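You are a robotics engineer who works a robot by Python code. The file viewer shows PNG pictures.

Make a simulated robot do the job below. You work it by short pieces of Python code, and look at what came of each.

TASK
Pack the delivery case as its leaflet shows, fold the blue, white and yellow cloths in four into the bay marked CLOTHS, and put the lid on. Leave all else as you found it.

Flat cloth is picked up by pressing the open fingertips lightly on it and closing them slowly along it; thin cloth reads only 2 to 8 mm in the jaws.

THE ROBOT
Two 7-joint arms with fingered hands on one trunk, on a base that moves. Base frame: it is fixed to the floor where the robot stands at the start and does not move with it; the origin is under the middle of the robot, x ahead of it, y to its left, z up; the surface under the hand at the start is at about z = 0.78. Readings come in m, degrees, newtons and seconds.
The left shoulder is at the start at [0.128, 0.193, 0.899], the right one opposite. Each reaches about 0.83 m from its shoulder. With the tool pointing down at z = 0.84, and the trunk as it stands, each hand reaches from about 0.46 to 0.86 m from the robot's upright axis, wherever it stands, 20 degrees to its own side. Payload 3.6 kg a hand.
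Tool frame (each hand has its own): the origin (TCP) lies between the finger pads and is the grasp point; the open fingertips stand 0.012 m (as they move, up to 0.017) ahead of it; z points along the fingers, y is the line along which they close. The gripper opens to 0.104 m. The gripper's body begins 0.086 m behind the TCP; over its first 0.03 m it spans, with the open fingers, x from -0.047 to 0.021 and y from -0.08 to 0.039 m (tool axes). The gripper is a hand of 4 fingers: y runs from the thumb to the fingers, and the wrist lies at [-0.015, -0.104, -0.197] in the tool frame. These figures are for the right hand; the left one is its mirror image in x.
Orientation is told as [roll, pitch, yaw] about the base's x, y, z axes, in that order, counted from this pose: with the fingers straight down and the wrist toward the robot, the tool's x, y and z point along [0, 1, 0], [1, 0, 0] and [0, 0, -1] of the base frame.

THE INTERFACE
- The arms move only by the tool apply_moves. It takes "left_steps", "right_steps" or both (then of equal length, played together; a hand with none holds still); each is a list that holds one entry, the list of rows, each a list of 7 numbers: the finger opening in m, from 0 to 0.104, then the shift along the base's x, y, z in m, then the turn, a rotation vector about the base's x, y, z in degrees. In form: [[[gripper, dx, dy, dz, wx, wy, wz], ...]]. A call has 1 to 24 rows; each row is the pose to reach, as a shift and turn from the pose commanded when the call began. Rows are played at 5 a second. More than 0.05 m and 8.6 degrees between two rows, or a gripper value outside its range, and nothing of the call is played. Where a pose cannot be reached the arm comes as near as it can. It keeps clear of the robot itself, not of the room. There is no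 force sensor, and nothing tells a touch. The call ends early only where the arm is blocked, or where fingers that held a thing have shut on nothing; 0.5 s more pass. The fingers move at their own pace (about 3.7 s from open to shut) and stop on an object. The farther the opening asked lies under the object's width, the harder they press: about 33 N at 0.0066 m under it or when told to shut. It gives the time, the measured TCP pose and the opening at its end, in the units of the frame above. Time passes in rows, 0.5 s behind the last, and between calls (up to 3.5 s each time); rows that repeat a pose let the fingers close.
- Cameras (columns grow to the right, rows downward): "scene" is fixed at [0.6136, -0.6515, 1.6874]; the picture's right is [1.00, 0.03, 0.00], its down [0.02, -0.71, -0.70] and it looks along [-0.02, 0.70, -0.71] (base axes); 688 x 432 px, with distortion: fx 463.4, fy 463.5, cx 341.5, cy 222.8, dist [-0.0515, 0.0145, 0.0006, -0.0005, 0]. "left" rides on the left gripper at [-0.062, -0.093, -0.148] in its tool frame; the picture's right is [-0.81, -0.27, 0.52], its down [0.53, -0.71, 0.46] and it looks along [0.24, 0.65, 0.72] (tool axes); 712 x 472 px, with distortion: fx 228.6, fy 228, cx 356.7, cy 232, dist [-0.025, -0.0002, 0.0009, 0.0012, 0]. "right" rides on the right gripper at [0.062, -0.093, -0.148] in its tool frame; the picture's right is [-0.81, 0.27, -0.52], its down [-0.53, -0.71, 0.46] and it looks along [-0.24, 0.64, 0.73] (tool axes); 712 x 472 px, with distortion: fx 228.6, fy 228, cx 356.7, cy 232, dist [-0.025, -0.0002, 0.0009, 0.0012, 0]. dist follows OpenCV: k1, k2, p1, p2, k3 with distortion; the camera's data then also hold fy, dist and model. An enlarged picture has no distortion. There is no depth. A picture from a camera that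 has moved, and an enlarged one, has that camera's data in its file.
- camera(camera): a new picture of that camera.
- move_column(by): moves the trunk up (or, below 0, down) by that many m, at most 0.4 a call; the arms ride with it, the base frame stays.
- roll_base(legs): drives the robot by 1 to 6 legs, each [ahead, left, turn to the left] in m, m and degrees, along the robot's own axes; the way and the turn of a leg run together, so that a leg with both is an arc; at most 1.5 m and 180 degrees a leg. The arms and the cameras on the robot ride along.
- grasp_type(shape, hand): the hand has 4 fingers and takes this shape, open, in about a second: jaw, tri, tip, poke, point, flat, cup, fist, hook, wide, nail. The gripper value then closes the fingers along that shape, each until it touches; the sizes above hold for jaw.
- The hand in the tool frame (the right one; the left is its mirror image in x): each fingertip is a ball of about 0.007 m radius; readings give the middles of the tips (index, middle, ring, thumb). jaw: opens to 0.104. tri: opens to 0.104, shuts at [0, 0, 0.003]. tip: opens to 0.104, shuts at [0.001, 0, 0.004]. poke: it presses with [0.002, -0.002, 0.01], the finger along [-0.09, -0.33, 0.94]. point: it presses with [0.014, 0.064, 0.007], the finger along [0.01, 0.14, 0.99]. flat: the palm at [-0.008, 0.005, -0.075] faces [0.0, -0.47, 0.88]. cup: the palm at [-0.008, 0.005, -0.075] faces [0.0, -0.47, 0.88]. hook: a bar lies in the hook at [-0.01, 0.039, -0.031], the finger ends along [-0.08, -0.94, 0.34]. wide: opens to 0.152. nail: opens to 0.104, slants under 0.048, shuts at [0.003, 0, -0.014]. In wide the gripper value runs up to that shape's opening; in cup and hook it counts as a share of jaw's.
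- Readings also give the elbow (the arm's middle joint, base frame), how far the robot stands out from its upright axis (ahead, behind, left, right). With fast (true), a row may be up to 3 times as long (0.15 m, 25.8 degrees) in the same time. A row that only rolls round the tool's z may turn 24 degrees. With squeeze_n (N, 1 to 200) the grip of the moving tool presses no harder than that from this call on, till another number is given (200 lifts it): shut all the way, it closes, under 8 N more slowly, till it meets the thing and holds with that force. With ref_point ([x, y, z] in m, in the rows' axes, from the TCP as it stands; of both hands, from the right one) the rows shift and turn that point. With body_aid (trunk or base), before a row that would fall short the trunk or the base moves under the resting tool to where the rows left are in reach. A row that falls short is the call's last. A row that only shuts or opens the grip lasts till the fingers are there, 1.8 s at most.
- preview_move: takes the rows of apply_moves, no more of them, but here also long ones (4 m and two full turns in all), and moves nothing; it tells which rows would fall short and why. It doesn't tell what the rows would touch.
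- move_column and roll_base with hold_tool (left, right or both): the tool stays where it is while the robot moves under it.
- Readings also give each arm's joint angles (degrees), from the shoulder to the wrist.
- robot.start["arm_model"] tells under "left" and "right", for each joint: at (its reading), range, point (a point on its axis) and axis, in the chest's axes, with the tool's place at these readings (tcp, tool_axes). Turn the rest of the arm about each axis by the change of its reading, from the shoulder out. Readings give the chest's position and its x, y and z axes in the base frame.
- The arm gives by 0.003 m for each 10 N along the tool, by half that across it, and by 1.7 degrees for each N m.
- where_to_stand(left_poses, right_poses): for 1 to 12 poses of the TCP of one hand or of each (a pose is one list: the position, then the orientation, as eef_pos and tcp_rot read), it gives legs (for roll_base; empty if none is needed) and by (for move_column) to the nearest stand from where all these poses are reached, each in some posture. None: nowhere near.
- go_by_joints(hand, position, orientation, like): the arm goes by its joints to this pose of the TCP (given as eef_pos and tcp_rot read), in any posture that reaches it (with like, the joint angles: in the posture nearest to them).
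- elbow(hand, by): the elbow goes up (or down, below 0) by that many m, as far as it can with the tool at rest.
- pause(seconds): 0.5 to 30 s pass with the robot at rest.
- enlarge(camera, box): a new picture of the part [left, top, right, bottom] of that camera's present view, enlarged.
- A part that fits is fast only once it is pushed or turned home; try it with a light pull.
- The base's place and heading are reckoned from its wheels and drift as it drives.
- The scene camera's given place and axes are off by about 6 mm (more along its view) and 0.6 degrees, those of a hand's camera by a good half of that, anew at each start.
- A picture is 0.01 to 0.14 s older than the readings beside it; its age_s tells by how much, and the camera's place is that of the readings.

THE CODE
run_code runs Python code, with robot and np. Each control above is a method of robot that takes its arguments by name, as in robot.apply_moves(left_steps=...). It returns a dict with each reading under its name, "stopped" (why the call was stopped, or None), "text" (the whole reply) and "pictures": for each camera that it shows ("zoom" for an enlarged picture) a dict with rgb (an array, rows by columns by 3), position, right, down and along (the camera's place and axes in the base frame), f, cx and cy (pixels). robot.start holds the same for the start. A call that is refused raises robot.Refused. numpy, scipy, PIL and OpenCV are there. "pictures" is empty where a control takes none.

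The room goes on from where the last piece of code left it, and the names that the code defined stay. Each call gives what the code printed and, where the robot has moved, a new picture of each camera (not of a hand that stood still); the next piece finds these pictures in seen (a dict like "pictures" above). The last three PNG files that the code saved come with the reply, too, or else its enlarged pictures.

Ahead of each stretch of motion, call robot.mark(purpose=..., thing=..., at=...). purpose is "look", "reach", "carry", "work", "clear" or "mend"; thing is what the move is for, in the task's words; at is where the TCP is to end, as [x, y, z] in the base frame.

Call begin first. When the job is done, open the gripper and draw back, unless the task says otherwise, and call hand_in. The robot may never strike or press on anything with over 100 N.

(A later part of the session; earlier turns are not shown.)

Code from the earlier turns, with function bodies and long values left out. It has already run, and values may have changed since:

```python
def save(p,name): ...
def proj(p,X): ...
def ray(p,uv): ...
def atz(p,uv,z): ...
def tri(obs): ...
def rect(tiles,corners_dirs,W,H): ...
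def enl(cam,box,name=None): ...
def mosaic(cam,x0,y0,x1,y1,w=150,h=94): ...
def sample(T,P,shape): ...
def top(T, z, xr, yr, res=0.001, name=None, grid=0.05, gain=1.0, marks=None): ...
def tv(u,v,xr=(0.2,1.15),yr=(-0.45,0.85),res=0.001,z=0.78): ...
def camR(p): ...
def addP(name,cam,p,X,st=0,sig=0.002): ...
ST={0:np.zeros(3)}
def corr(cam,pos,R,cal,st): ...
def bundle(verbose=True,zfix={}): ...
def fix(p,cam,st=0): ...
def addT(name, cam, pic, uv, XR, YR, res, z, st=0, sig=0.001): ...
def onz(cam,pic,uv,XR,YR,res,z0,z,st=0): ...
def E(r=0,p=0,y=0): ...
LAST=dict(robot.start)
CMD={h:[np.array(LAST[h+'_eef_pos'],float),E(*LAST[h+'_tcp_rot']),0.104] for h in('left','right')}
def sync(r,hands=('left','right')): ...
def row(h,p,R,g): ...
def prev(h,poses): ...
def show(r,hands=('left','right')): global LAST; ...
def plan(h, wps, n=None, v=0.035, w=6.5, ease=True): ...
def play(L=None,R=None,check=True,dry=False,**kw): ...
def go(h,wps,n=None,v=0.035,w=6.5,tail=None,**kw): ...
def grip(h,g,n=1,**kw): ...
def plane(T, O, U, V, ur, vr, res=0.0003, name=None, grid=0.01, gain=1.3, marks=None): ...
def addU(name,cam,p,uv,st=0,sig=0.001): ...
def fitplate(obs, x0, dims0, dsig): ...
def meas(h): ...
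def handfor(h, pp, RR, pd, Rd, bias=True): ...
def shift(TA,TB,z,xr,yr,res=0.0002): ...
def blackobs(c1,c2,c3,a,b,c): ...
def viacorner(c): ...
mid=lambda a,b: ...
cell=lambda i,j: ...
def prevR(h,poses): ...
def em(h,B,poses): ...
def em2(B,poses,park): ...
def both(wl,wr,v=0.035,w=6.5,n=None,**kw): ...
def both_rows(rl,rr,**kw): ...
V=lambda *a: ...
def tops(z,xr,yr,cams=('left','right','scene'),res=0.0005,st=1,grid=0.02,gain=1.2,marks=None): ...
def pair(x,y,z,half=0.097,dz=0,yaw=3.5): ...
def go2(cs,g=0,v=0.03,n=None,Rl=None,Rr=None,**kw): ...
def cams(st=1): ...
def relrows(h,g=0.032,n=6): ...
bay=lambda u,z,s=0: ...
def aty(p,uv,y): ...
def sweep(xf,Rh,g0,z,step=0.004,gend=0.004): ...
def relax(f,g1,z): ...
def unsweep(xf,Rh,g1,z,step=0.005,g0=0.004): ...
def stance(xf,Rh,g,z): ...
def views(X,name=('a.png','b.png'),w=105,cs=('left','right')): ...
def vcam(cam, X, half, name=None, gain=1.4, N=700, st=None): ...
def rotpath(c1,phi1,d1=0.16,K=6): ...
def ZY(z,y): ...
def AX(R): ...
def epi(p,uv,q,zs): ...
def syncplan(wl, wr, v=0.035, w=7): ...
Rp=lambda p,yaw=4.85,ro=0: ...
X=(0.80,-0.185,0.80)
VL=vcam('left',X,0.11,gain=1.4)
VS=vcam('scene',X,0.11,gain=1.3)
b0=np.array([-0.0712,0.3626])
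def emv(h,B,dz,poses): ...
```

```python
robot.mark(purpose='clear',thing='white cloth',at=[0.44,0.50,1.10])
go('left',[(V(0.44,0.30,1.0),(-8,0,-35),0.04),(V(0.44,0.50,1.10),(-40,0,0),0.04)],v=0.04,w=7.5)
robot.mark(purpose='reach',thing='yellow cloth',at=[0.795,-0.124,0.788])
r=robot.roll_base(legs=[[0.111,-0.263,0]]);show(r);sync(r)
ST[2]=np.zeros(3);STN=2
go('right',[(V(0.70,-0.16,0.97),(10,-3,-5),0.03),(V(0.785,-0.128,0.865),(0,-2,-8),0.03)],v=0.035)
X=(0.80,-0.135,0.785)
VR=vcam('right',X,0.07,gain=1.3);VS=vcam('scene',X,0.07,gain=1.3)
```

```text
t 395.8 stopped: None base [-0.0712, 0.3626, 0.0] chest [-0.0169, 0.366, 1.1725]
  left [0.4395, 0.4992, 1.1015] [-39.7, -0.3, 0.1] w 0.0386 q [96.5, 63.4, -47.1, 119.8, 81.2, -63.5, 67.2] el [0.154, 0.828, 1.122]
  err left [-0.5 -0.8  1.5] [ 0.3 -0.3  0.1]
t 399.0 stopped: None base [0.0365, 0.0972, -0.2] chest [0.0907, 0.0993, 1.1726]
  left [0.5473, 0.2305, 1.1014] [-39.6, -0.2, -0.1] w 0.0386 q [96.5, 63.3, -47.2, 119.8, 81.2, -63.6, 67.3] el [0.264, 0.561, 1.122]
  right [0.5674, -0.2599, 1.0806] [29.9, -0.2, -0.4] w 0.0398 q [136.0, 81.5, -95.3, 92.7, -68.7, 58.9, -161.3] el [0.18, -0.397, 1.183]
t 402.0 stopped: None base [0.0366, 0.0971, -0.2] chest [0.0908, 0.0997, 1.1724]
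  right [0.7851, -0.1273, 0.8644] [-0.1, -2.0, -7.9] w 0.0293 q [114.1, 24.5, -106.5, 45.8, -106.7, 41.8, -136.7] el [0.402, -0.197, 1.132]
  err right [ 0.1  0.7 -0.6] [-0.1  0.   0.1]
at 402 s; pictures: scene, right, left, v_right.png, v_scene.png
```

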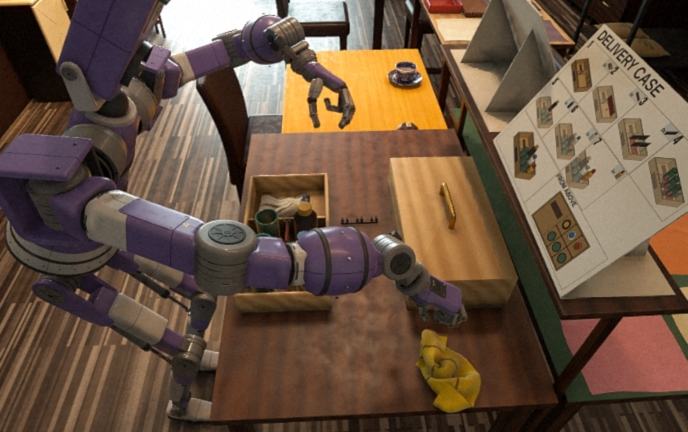

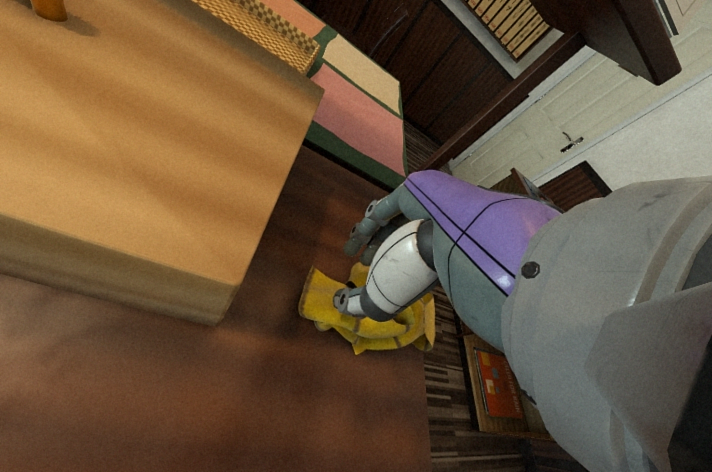

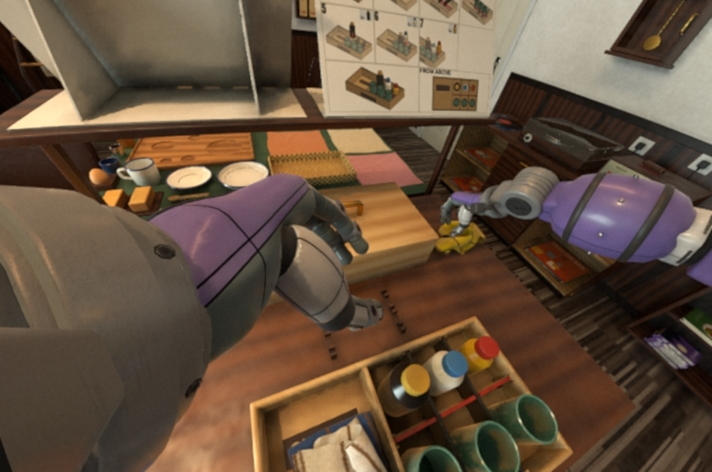

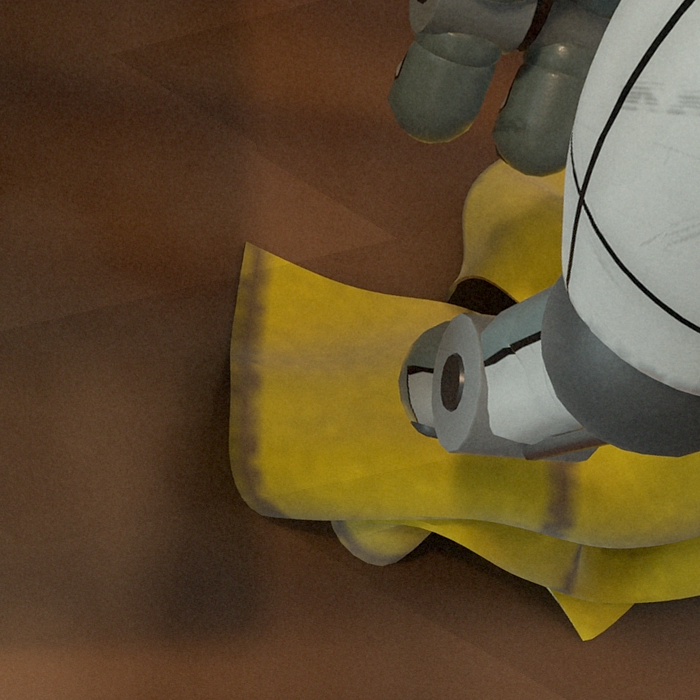

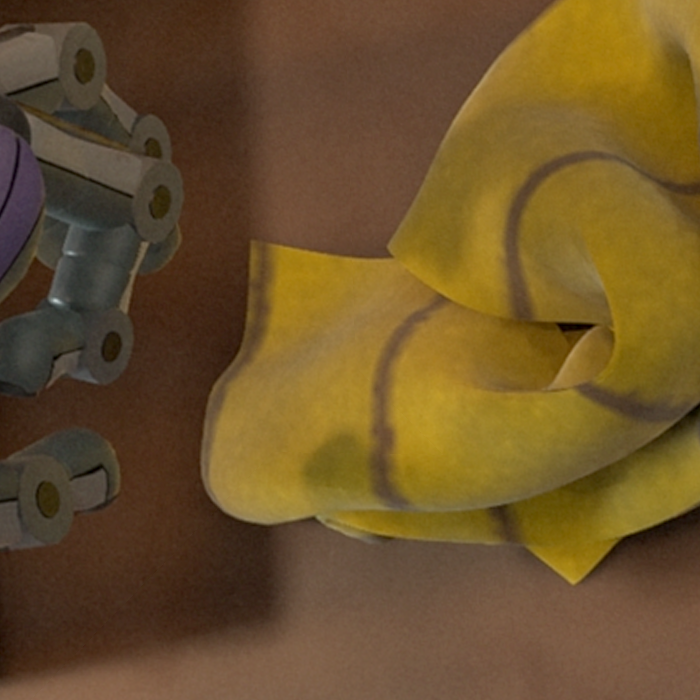

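```python
for n,a,b in(('P1',(246,242),(251,240)),('P3',(584,640),(574,583)),('hem mid',(230,365),(238,355)),('hem top',(232,470),(203,470)),('edge',(370,292),(350,256))):
    print(n,tri([(VR,a),(VS,b)]))
print(atz(VR,[(246,242),(584,640)],0.781).round(4),atz(VS,[(251,240),(574,583)],0.781).round(4))
```

```text
P1 (array([ 0.8229, -0.1126,  0.7842]), [0.0021, 0.0021])
P3 (array([ 0.7477, -0.1848,  0.7836]), [0.0019, 0.0019])
hem mid (array([ 0.7975, -0.1101,  0.7842]), [0.0039, 0.0039])
hem top (array([ 0.7724, -0.1085,  0.7955]), [0.0039, 0.0039])
edge (array([ 0.8155, -0.1381,  0.7876]), [0.003, 0.003])
[[ 0.8224 -0.1139  0.781 ]
 [ 0.7464 -0.1863  0.781 ]] [[ 0.8257 -0.1095  0.781 ]
 [ 0.75   -0.1832  0.781 ]]
at 402 s; pictures: none, as the robot has not moved
```

```python
Rh=E(0,0,-6)*E(0,-1,0)
p0,rows=sweep((0.816,-0.1275),Rh,0.031,0.789)
robot.mark(purpose='reach',thing='yellow cloth',at=list(map(float,p0)))
go('right',[(p0+[0,0,0.025],Rh,0.031),(p0,Rh,0.031)],v=0.025,squeeze_n=20)
play(R=rows,check=False,squeeze_n=20)
print(LAST['right_fingertips'])
robot.mark(purpose='carry',thing='yellow cloth',at=[0.80,-0.14,0.85])
go('right',[(V(0.80,-0.135,0.85),None,0)],v=0.02)
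X=(0.80,-0.15,0.82)
VR=vcam('right',X,0.08,gain=1.3);VS=vcam('scene',X,0.1,gain=1.3)
```

```text
t 403.5 stopped: None base [0.0366, 0.0971, -0.2] chest [0.0899, 0.0995, 1.1726]
  right [0.7916, -0.1245, 0.7928] [0.0, -1.0, -6.0] w 0.0308 q [102.5, 9.9, -98.0, 13.9, -94.1, 35.1, -163.3] el [0.407, -0.119, 1.073]
  err right [-2.   0.6  3.8] [ 0.  0. -0.]
t 404.1 stopped: None base [0.0366, 0.0971, -0.2] chest [0.0907, 0.0994, 1.1724]
  right [0.7914, -0.1247, 0.7898] [-0.1, -0.9, -6.0] w 0.023 q [102.4, 9.9, -98.1, 14.0, -94.2, 34.9, -163.1] el [0.407, -0.119, 1.072]
  err right [-15.6   1.9   0.8] [-0.1  0.1 -0. ]
[[0.0087, 0.011, 0.0014], [-0.0085, 0.0122, 0.0005], [-0.0251, -0.0065, -0.0581], [0.0015, -0.0026, -0.0016]]
t 405.6 stopped: None base [0.0366, 0.0971, -0.2] chest [0.0905, 0.0994, 1.1722]
  right [0.7847, -0.1333, 0.8512] [-0.1, -1.0, -6.0] w 0.0055 q [113.4, 23.3, -109.0, 41.9, -100.0, 39.1, -143.2] el [0.403, -0.192, 1.127]
  err right [-15.3   1.7   1.2] [-0.1  0.  -0. ]
at 406 s; pictures: scene, right, v_right.png, v_scene.png
```

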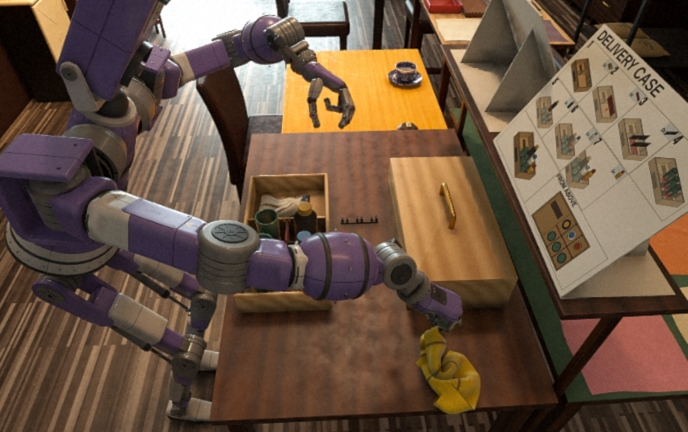

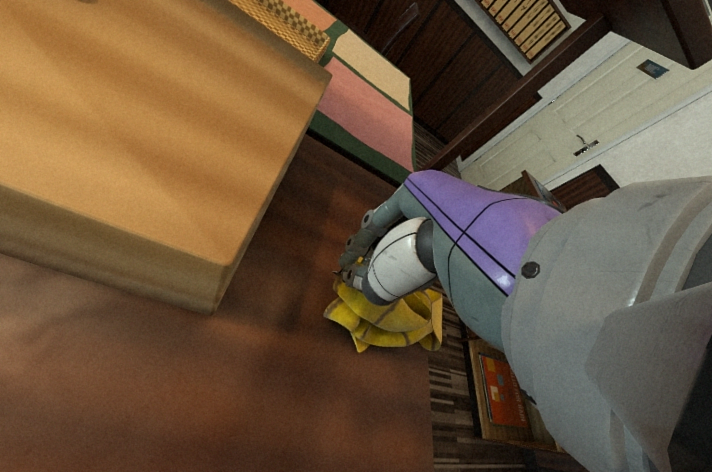

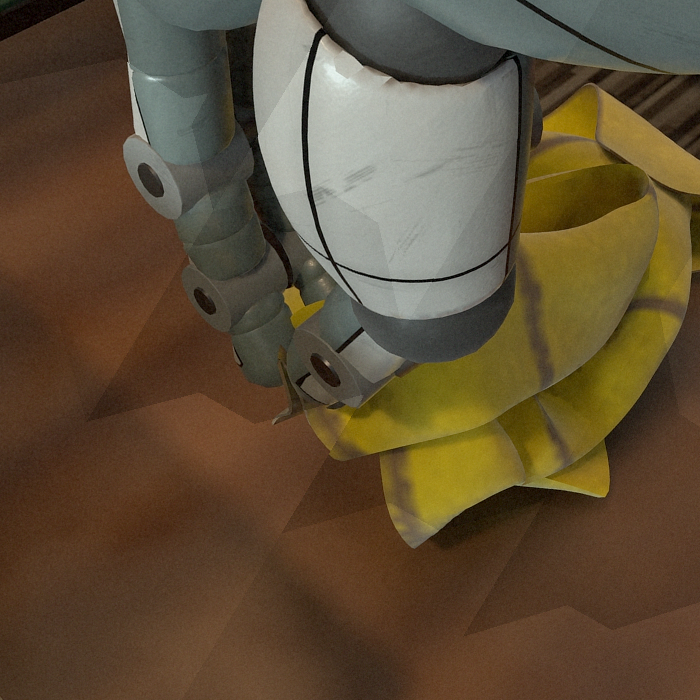

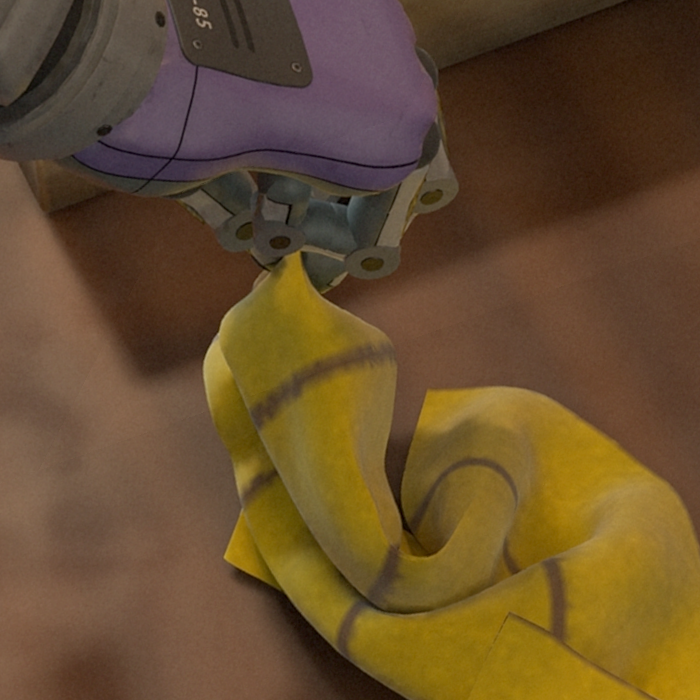

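```python
sync(LAST,['right']);CMD['right'][2]=0
robot.mark(purpose='carry',thing='yellow cloth',at=[0.62,-0.03,1.32])
go('right',[(V(0.765,-0.165,0.97),(0,-5,-5),0),(V(0.70,-0.16,1.18),(5,-10,0),0),(V(0.62,-0.03,1.32),(10,-10,0),0)],v=0.035)
X=(0.62,-0.03,1.15)
VL=vcam('left',X,0.2,gain=1.3);VS=vcam('scene',X,0.2,gain=1.3);VR=vcam('right',X,0.15,gain=1.3)
```

```text
t 411.1 stopped: None base [0.0366, 0.0971, -0.2] chest [0.0907, 0.0994, 1.1718]
  right [0.6191, -0.029, 1.3191] [9.9, -10.1, -0.2] w 0.0016 q [155.8, 36.1, -83.5, 79.9, -92.6, 83.4, -130.9] el [0.32, -0.2539, 1.327]
  err right [-0.9  1.  -0.9] [-0.1 -0.1 -0.2]
at 413 s; pictures: scene, right, v_left.png, v_scene.png, v_right.png
```

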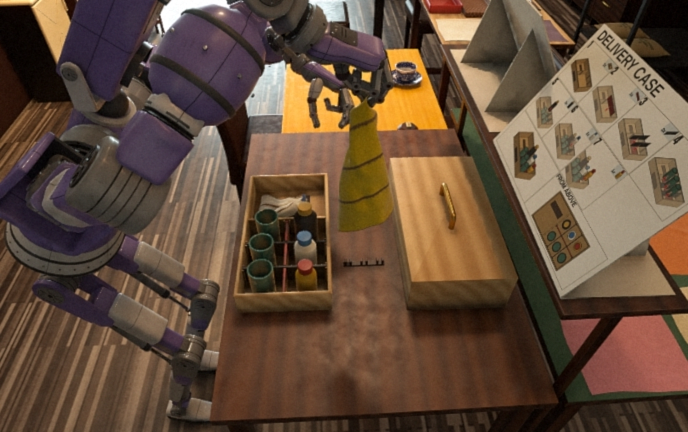

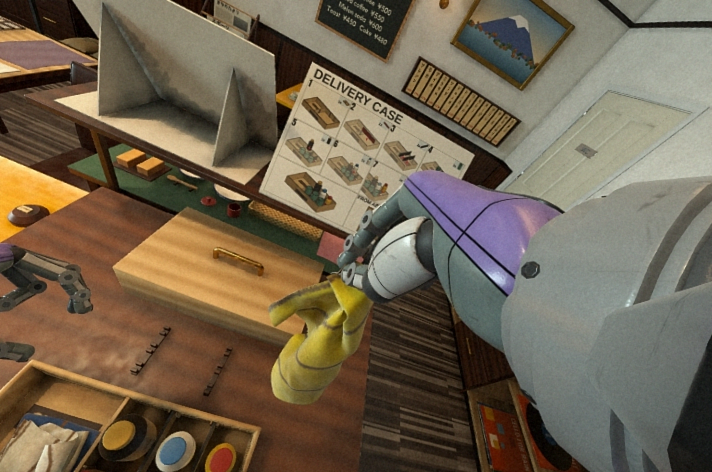

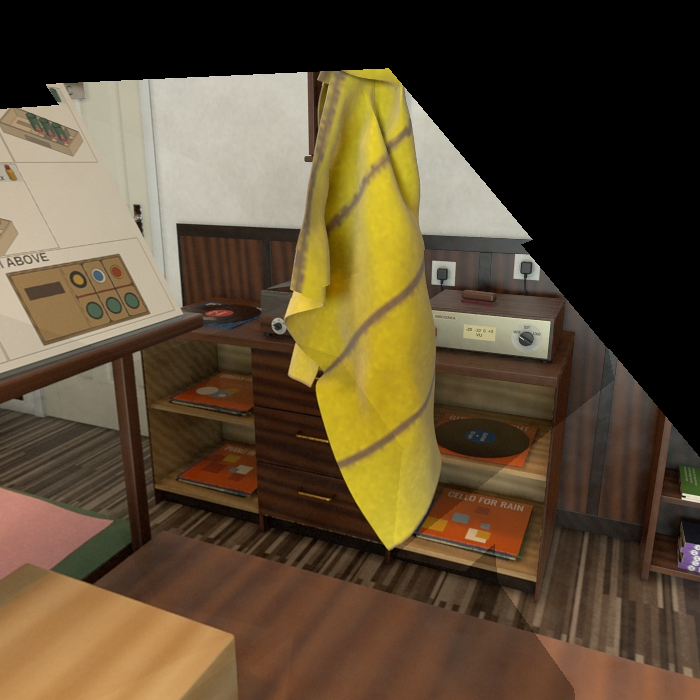

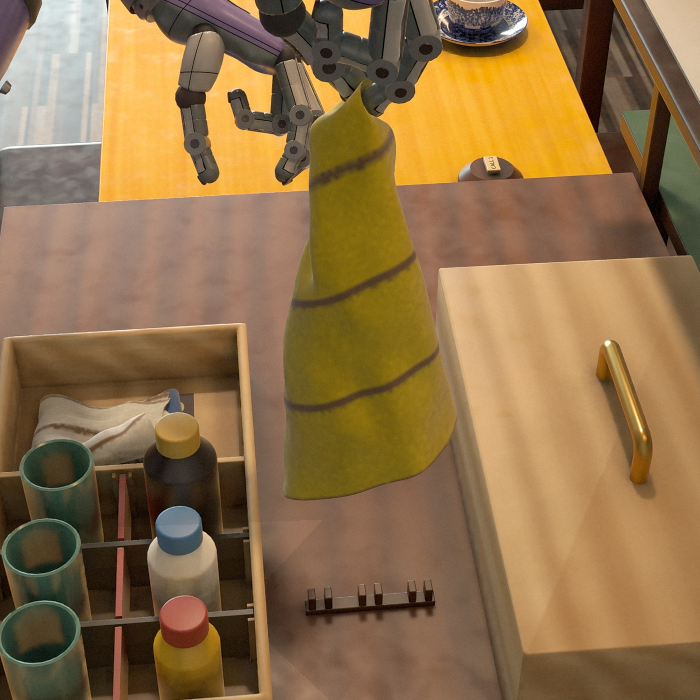

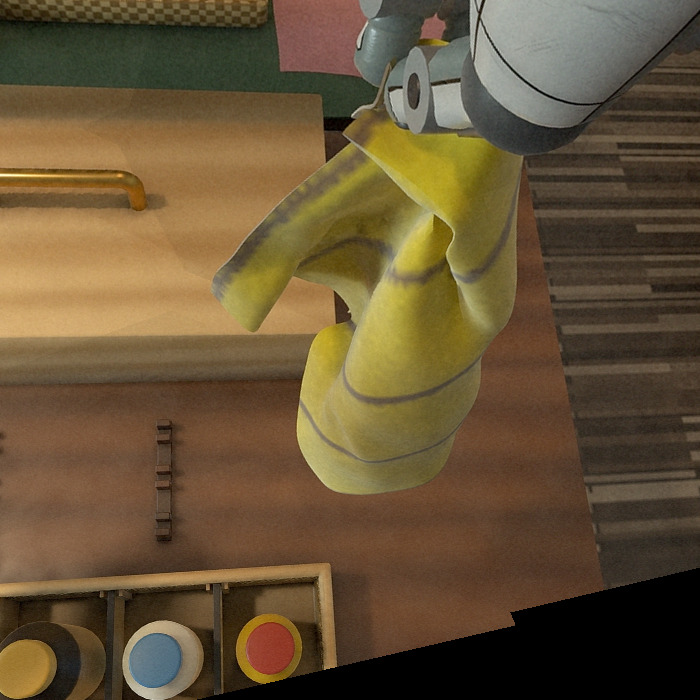

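```python
print(tri([(VL,(294,288)),(VR,(216,288))]),tri([(VL,(325,303)),(VR,(255,332))]),tri([(VL,(392,550)),(VR,(320,335))]))
X=(0.635,0.02,1.16)
VL=vcam('left',X,0.08,gain=1.2);VR=vcam('right',X,0.07,gain=1.2)
```

```text
(array([0.6227, 0.0245, 1.1953]), [0.0014, 0.0014]) (array([0.6118, 0.0104, 1.1856]), [0.0004, 0.0004]) (array([ 0.6298, -0.0303,  1.038 ]), [0.0397, 0.0397])
at 413 s; pictures: v_left.png, v_right.png
```

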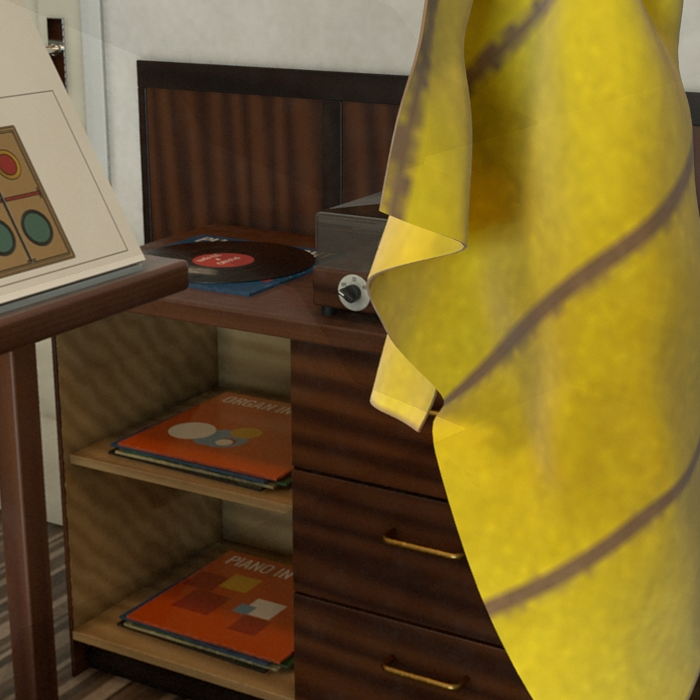

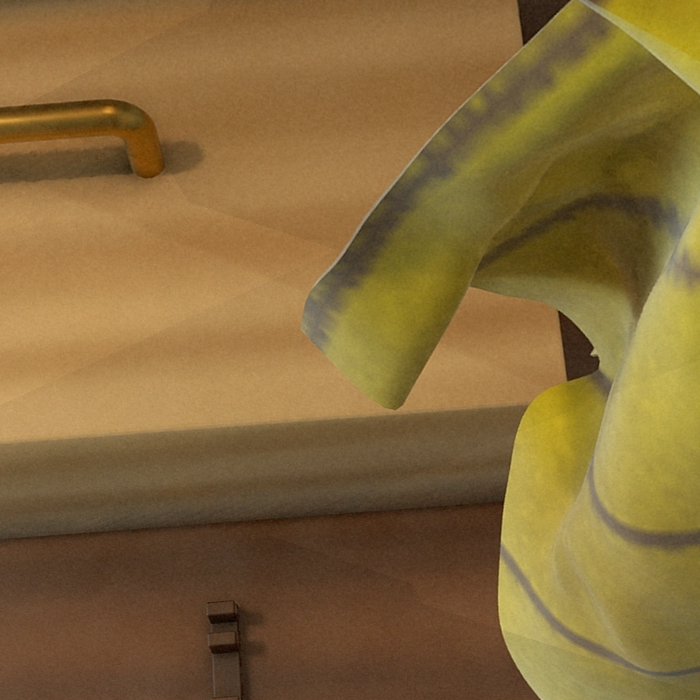

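```python
B_,e=tri([(VL,(381,210)),(VR,(303,326))]);print(B_,e)
F_,e=tri([(VL,(466,245)),(VR,(398,408))]);print(F_,e)
H_,e=tri([(VL,(412,60)),(VR,(400,185))]);print(H_,e)
Rl=E(0,0,-30)*E(-105,0,0);tx,ty,tz=AX(Rl);print(AX(Rl).round(2))
u=(H_-B_)/np.linalg.norm(H_-B_);w_=(F_-B_)/np.linalg.norm(F_-B_);print(u,w_,np.cross(u,w_))
pB=B_+0.018*u+0.013*w_-0.003*tz;print(pB)
x=plan('left',[(pB-0.05*tz-0.003*ty,Rl,0.026)],None,0.035,7)
if play(L=x,dry=True):
    robot.mark(purpose='reach',thing='yellow cloth',at=list(map(float,pB)))
    play(L=x,check=False)
    X=B_+[0,-0.01,0.005]
    VL=vcam('left',X,0.06,gain=1.2);VR=vcam('right',X,0.07,gain=1.2)
```

```text
[0.6231 0.0265 1.195 ] [0.0007, 0.0007]
[0.6111 0.01   1.1858] [0.0004, 0.0004]
[0.6306 0.0074 1.2261] [0.0034, 0.0034]
[[-0.13 -0.22 -0.97]
 [ 0.87 -0.5  -0.  ]
 [-0.48 -0.84  0.26]]
[ 0.20129097 -0.51262101  0.83468656] [-0.53617933 -0.73724657 -0.41107082] [ 0.82609334 -0.36479683 -0.42325786]
[0.62120179 0.01019817 1.20390398]
PREVIEW 14 every row is in reach
left fingertips at the last pose, as now bent (base frame): [[0.665, 0.04, 1.201], [0.663, 0.036, 1.183], [0.66, 0.099, 1.153], [0.617, 0.066, 1.192]]
t 416.9 stopped: None base [0.0366, 0.0971, -0.2] chest [0.0906, 0.0995, 1.1722]
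  left [0.6425, 0.0545, 1.1909] [-104.8, -0.1, -29.9] w 0.0261 q [88.7, 14.7, -31.5, 64.5, 127.1, -57.6, 29.5] el [0.386, 0.356, 1.032]
  err left [-0.3  1.  -0.1] [ 0.1 -0.2  0.1]
at 417 s; pictures: scene, left, v_left.png, v_right.png
```

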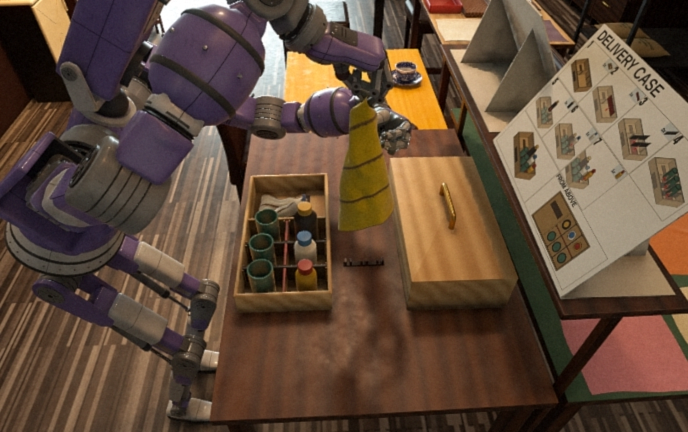

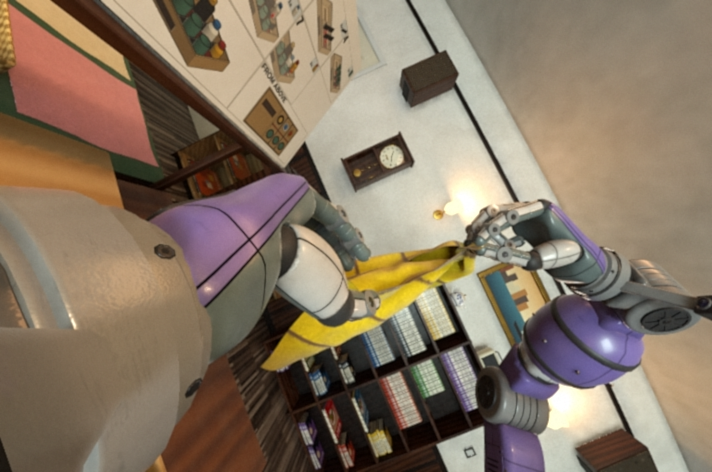

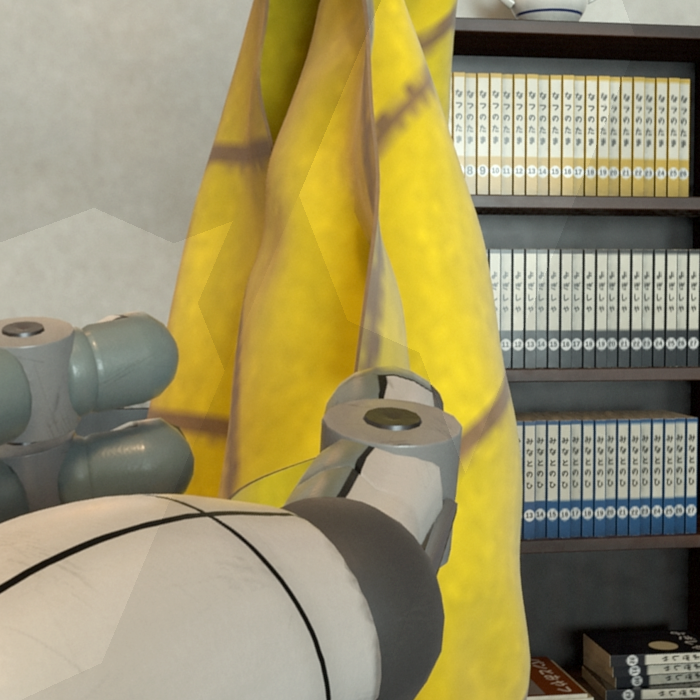

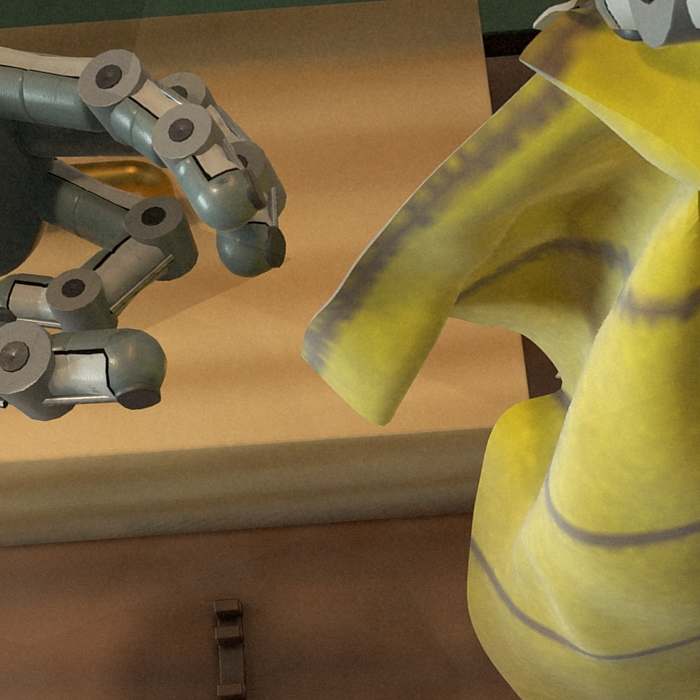

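```python
robot.mark(purpose='reach',thing='yellow cloth',at=list(map(float,pB)))
go('left',[(pB-0.002*ty+V(0,0,0.002),Rl,0.026)],v=0.02,tail=[0,0],squeeze_n=20)
VL=vcam('left',X,0.06,gain=1.2);VR=vcam('right',X,0.06,gain=1.2)
print(LAST['left_fingertips'])
```

```text
t 420.6 stopped: None base [0.0366, 0.0971, -0.2] chest [0.0906, 0.0994, 1.1722]
  left [0.6195, 0.0127, 1.2058] [-104.8, -0.1, -29.9] w 0.0 q [87.8, 13.2, -34.3, 72.5, 123.1, -50.2, 35.3] el [0.385, 0.347, 1.026]
  err left [ 0.   1.5 -0.1] [ 0.1 -0.2  0.1]
[[-0.0123, 0.0015, 0.004], [0.0084, -0.0042, 0.0014], [0.0252, -0.0061, -0.0633], [-0.0018, -0.0074, 0.0025]]
at 421 s; pictures: scene, left, v_left.png, v_right.png
```

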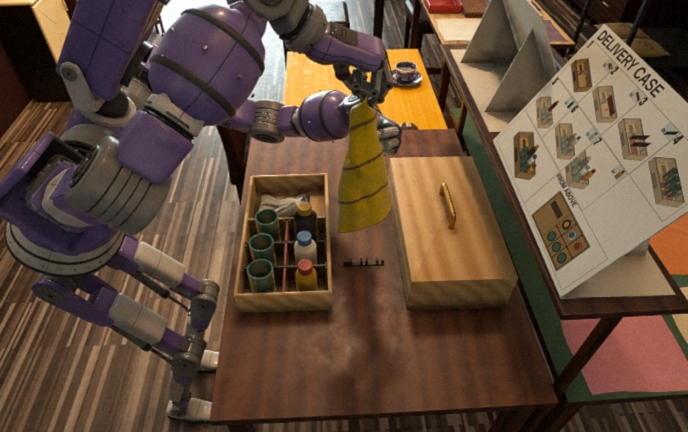

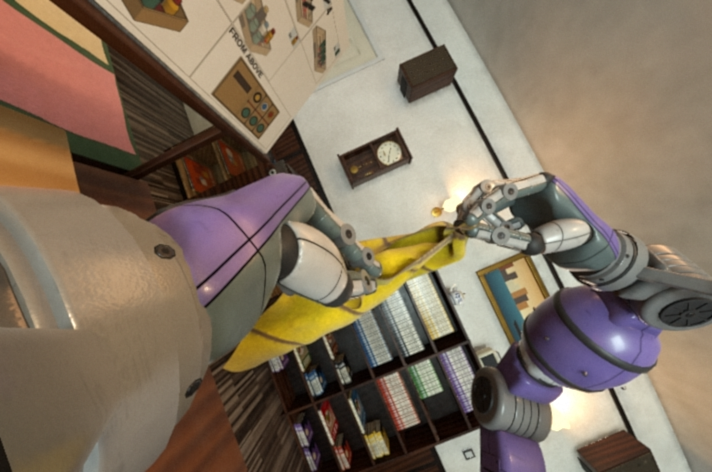

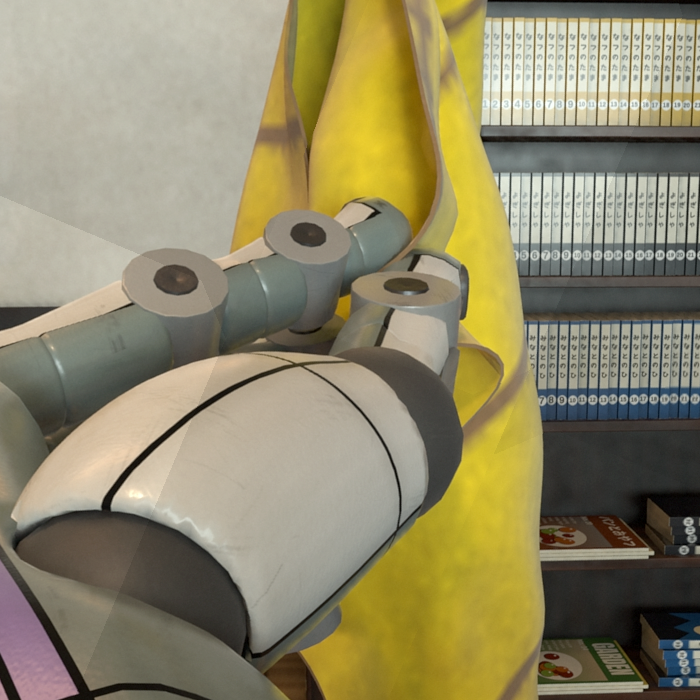

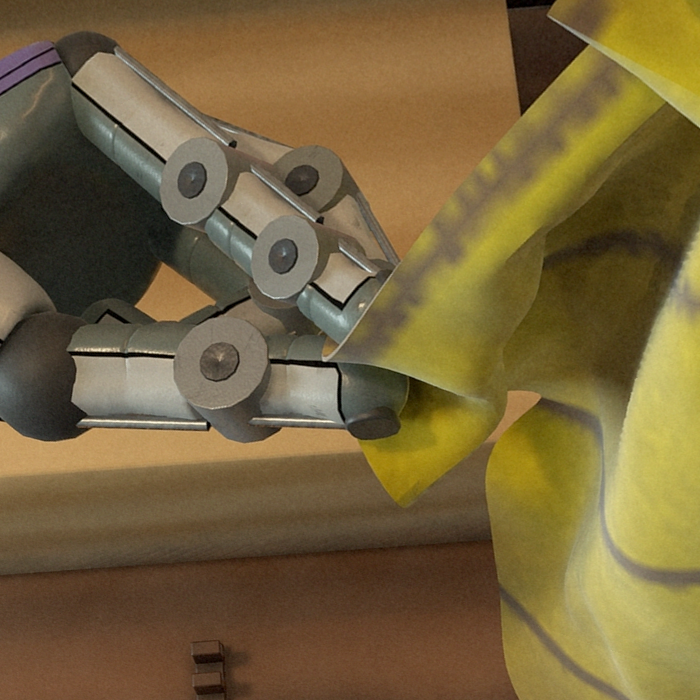

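```python
wl=[(V(0.615,0.075,1.265),(-70,0,-15),0),(V(0.605,0.13,1.33),(-38,0,-5),0),(V(0.595,0.17,1.375),(-12,0,0),0)]
wr=[(V(0.615,-0.045,1.30),(32,-8,0),0),(V(0.605,0.005,1.285),(60,-4,0),0),(V(0.595,0.085,1.275),(85,0,0),0)]
L,R=syncplan(wl,wr,v=0.03,w=7)
print([round(float(np.linalg.norm(a[0]-b[0])),3) for a,b in zip(L,R)])
if play(L=L,R=R,dry=True):
    robot.mark(purpose='work',thing='yellow cloth',at=[0.595,0.17,1.375])
    play(L=L,R=R,check=False)
    X=(0.595,0.13,1.25)
    VL=vcam('left',X,0.13,gain=1.2);VR=vcam('right',X,0.15,gain=1.3);VS=vcam('scene',X,0.16,gain=1.3)
```

```text
[0.119, 0.117, 0.116, 0.115, 0.116, 0.118, 0.123, 0.128, 0.131, 0.131, 0.131, 0.132, 0.134, 0.134, 0.133, 0.132, 0.131, 0.131]
PREVIEW 18 every row is in reach
left fingertips at the last pose, as now bent (base frame): [[0.596, 0.159, 1.374], [0.591, 0.18, 1.371], [0.59, 0.209, 1.434], [0.588, 0.169, 1.372]]
right fingertips at the last pose, as now bent (base frame): [[0.602, 0.091, 1.283], [0.601, 0.088, 1.264], [0.59, 0.018, 1.255], [0.593, 0.087, 1.276]]
t 426.0 stopped: None base [0.0366, 0.0971, -0.2] chest [0.0906, 0.0994, 1.1723]
  left [0.5948, 0.1713, 1.3753] [-12.2, -0.2, 0.1] w 0.0 q [155.2, 18.4, -67.9, 55.9, 84.4, -101.5, 44.8] el [0.346, 0.364, 1.353]
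  right [0.5944, 0.0855, 1.2745] [85.4, -0.1, -0.2] w 0.0008 q [124.1, 53.3, -76.0, 108.6, -92.9, 20.4, -81.0] el [0.315, -0.327, 1.19]
  err left [-0.2  1.3  0.3] [-0.2 -0.2  0.1]
  err right [-0.6  0.5 -0.5] [ 0.4 -0.1 -0.2]
at 428 s; pictures: scene, right, left, v_left.png, v_right.png, v_scene.png
```

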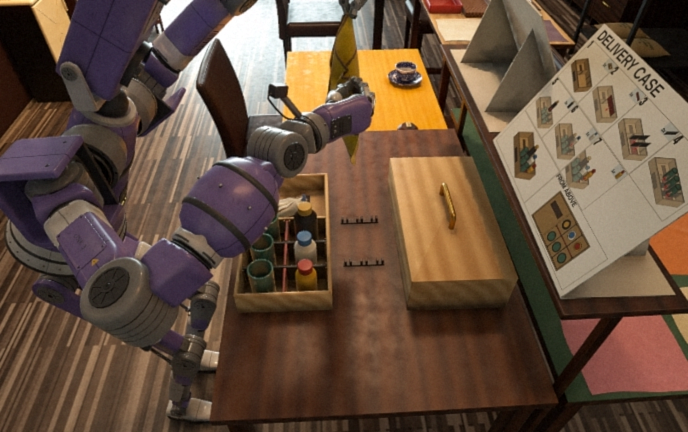

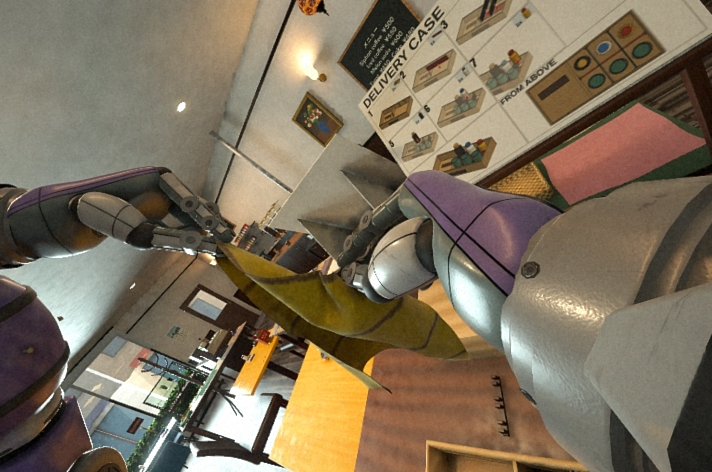

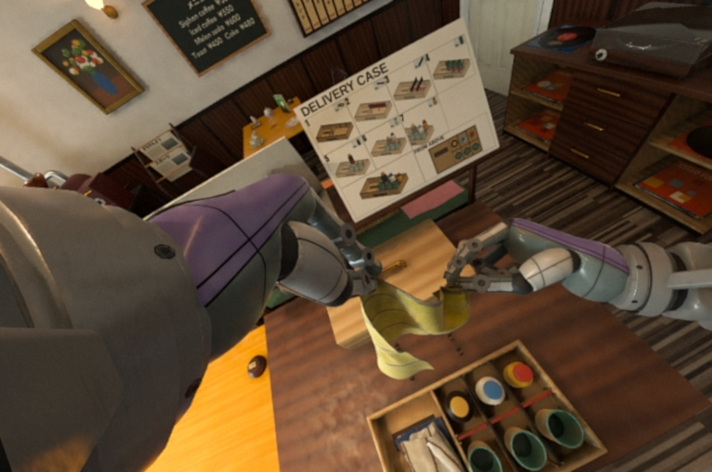

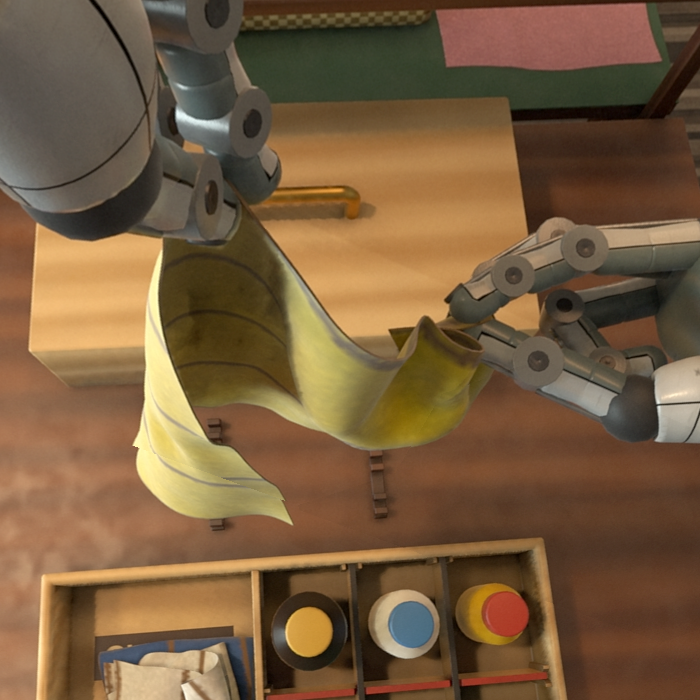

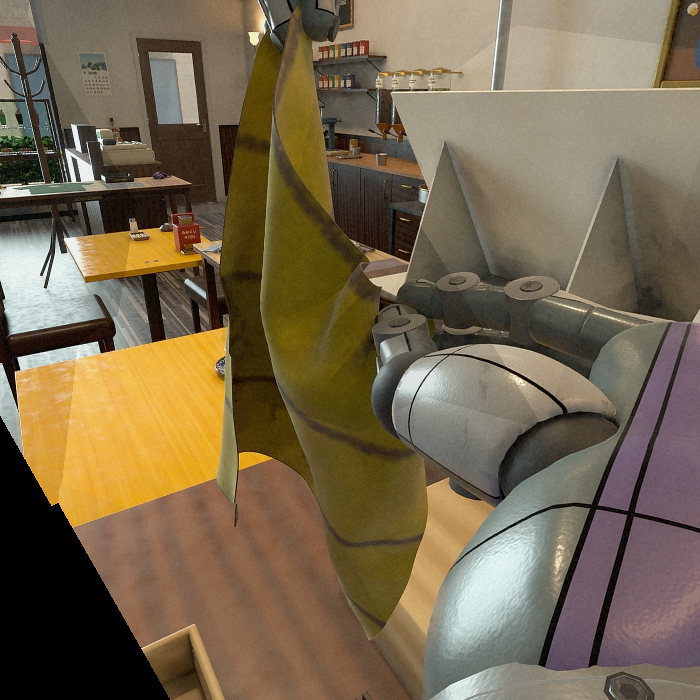

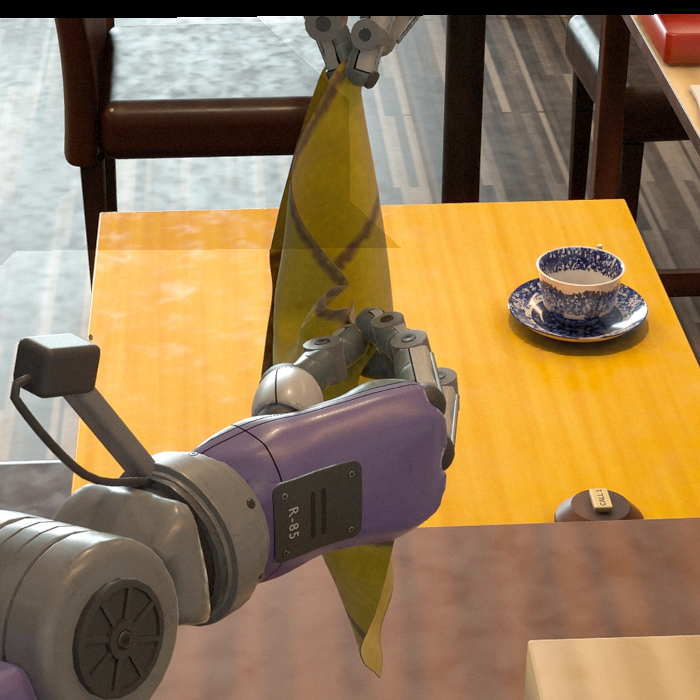

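```python
robot.mark(purpose='work',thing='yellow cloth',at=[0.595,0.0,1.19])
grip('right',0.035)
go('right',[(V(0.595,0.03,1.26),(90,0,0),0.04),(V(0.595,0.0,1.19),(100,0,0),0.04)],v=0.025)
X=(0.595,0.15,1.21)
robot.camera(camera='scene')
VL=vcam('left',X,0.12,gain=1.2);VR=vcam('right',X,0.17,gain=1.5);VS=vcam('scene',X,0.17,gain=1.4)
```

```text
t 428.9 stopped: None base [0.0366, 0.0971, -0.2] chest [0.0906, 0.0994, 1.1723]
  right [0.5943, 0.0856, 1.2744] [85.4, -0.1, -0.2] w 0.0363 q [124.1, 53.3, -76.0, 108.6, -93.0, 20.4, -81.0] el [0.315, -0.327, 1.19]
  err right [-0.7  0.6 -0.6] [ 0.4 -0.1 -0.2]
t 431.1 stopped: None base [0.0366, 0.0971, -0.2] chest [0.0901, 0.0995, 1.1743]
  right [0.5943, 0.0004, 1.1892] [100.1, 0.2, -0.2] w 0.0398 q [78.2, 58.4, -42.8, 109.4, -50.6, 14.8, -136.1] el [0.259, -0.349, 1.065]
  err right [-0.7  0.4 -0.8] [ 0.1  0.2 -0.2]
at 433 s; pictures: scene, right, v_left.png, v_right.png, v_scene.png
```

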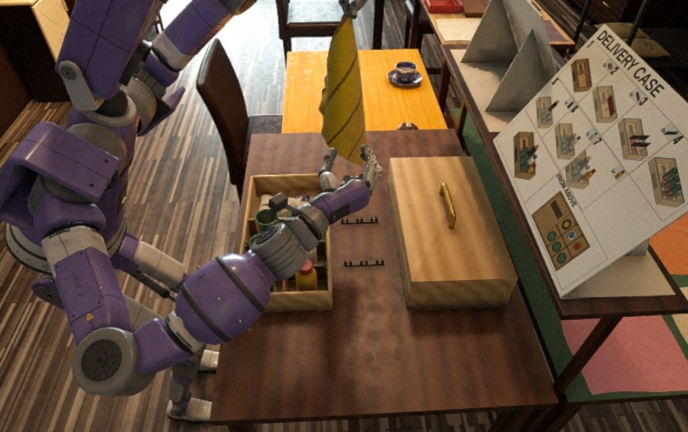

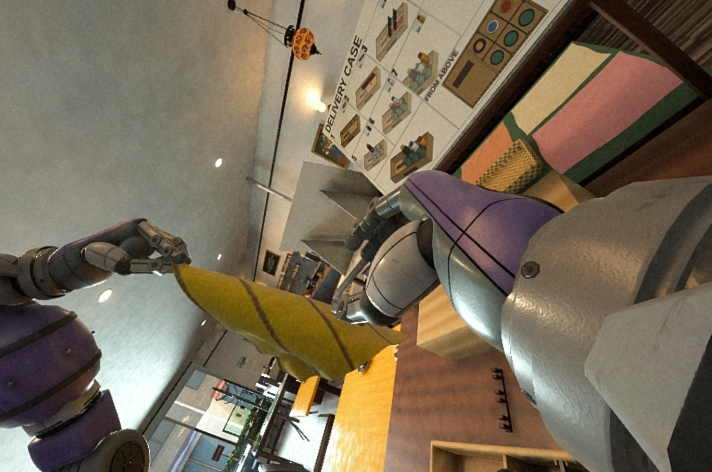

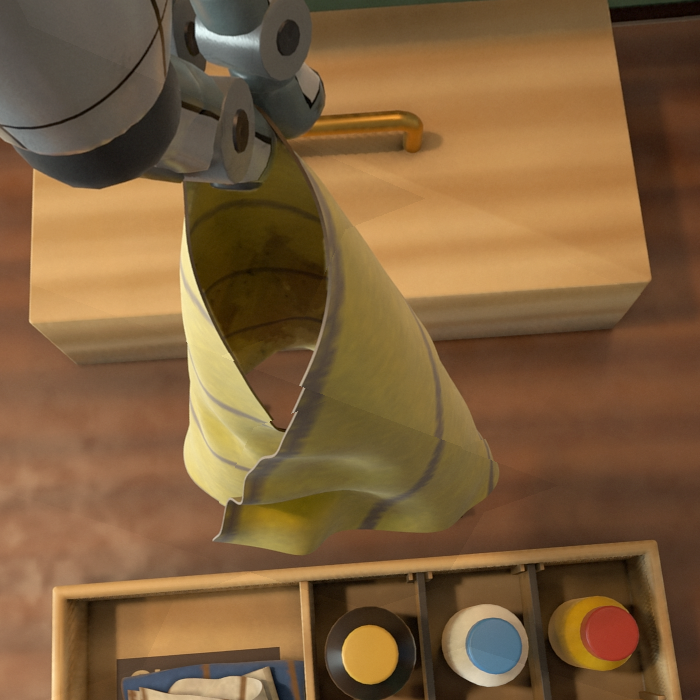

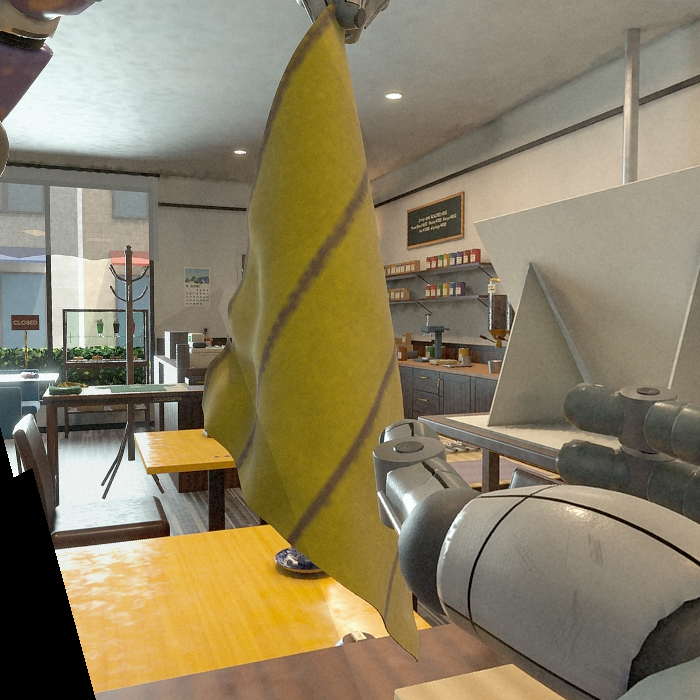

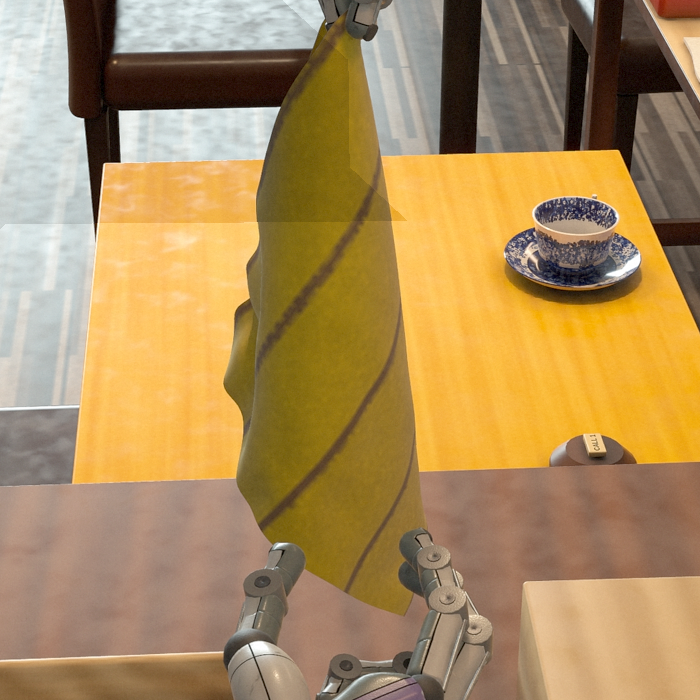

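```python
Rl=ZY((0,-0.94,-0.34),(0.55,0.28,-0.78))
for p in((0.60,0.21,1.37),(0.58,0.21,1.35)):
    x=plan('left',[(V(*p),Rl,0)],None,0.03,6.5)
    if play(L=x,dry=True):
        robot.mark(purpose='work',thing='yellow cloth',at=list(p))
        play(L=x,check=False)
        X=(0.595,0.17,1.21)
        robot.camera(camera='scene')
        VL=vcam('left',X,0.12,gain=1.2);VR=vcam('right',X,0.17,gain=1.5);VS=vcam('scene',X,0.17,gain=1.4)
        break
```

```text
PREVIEW 16 every row is in reach
left fingertips at the last pose, as now bent (base frame): [[0.61, 0.205, 1.374], [0.588, 0.21, 1.369], [0.576, 0.277, 1.383], [0.599, 0.206, 1.375]]
t 437.8 stopped: None base [0.0366, 0.0971, -0.2] chest [0.0905, 0.0993, 1.1722]
  left [0.6002, 0.2117, 1.3698] [-57.0, 51.6, 27.1] w 0.0 q [143.0, 32.6, -56.8, 58.7, 104.8, -101.3, 110.0] el [0.353, 0.439, 1.291]
  err left [ 0.2  1.7 -0.2] [-0.1 -0.   0.1]
at 438 s; pictures: scene, left, v_left.png, v_right.png, v_scene.png
```

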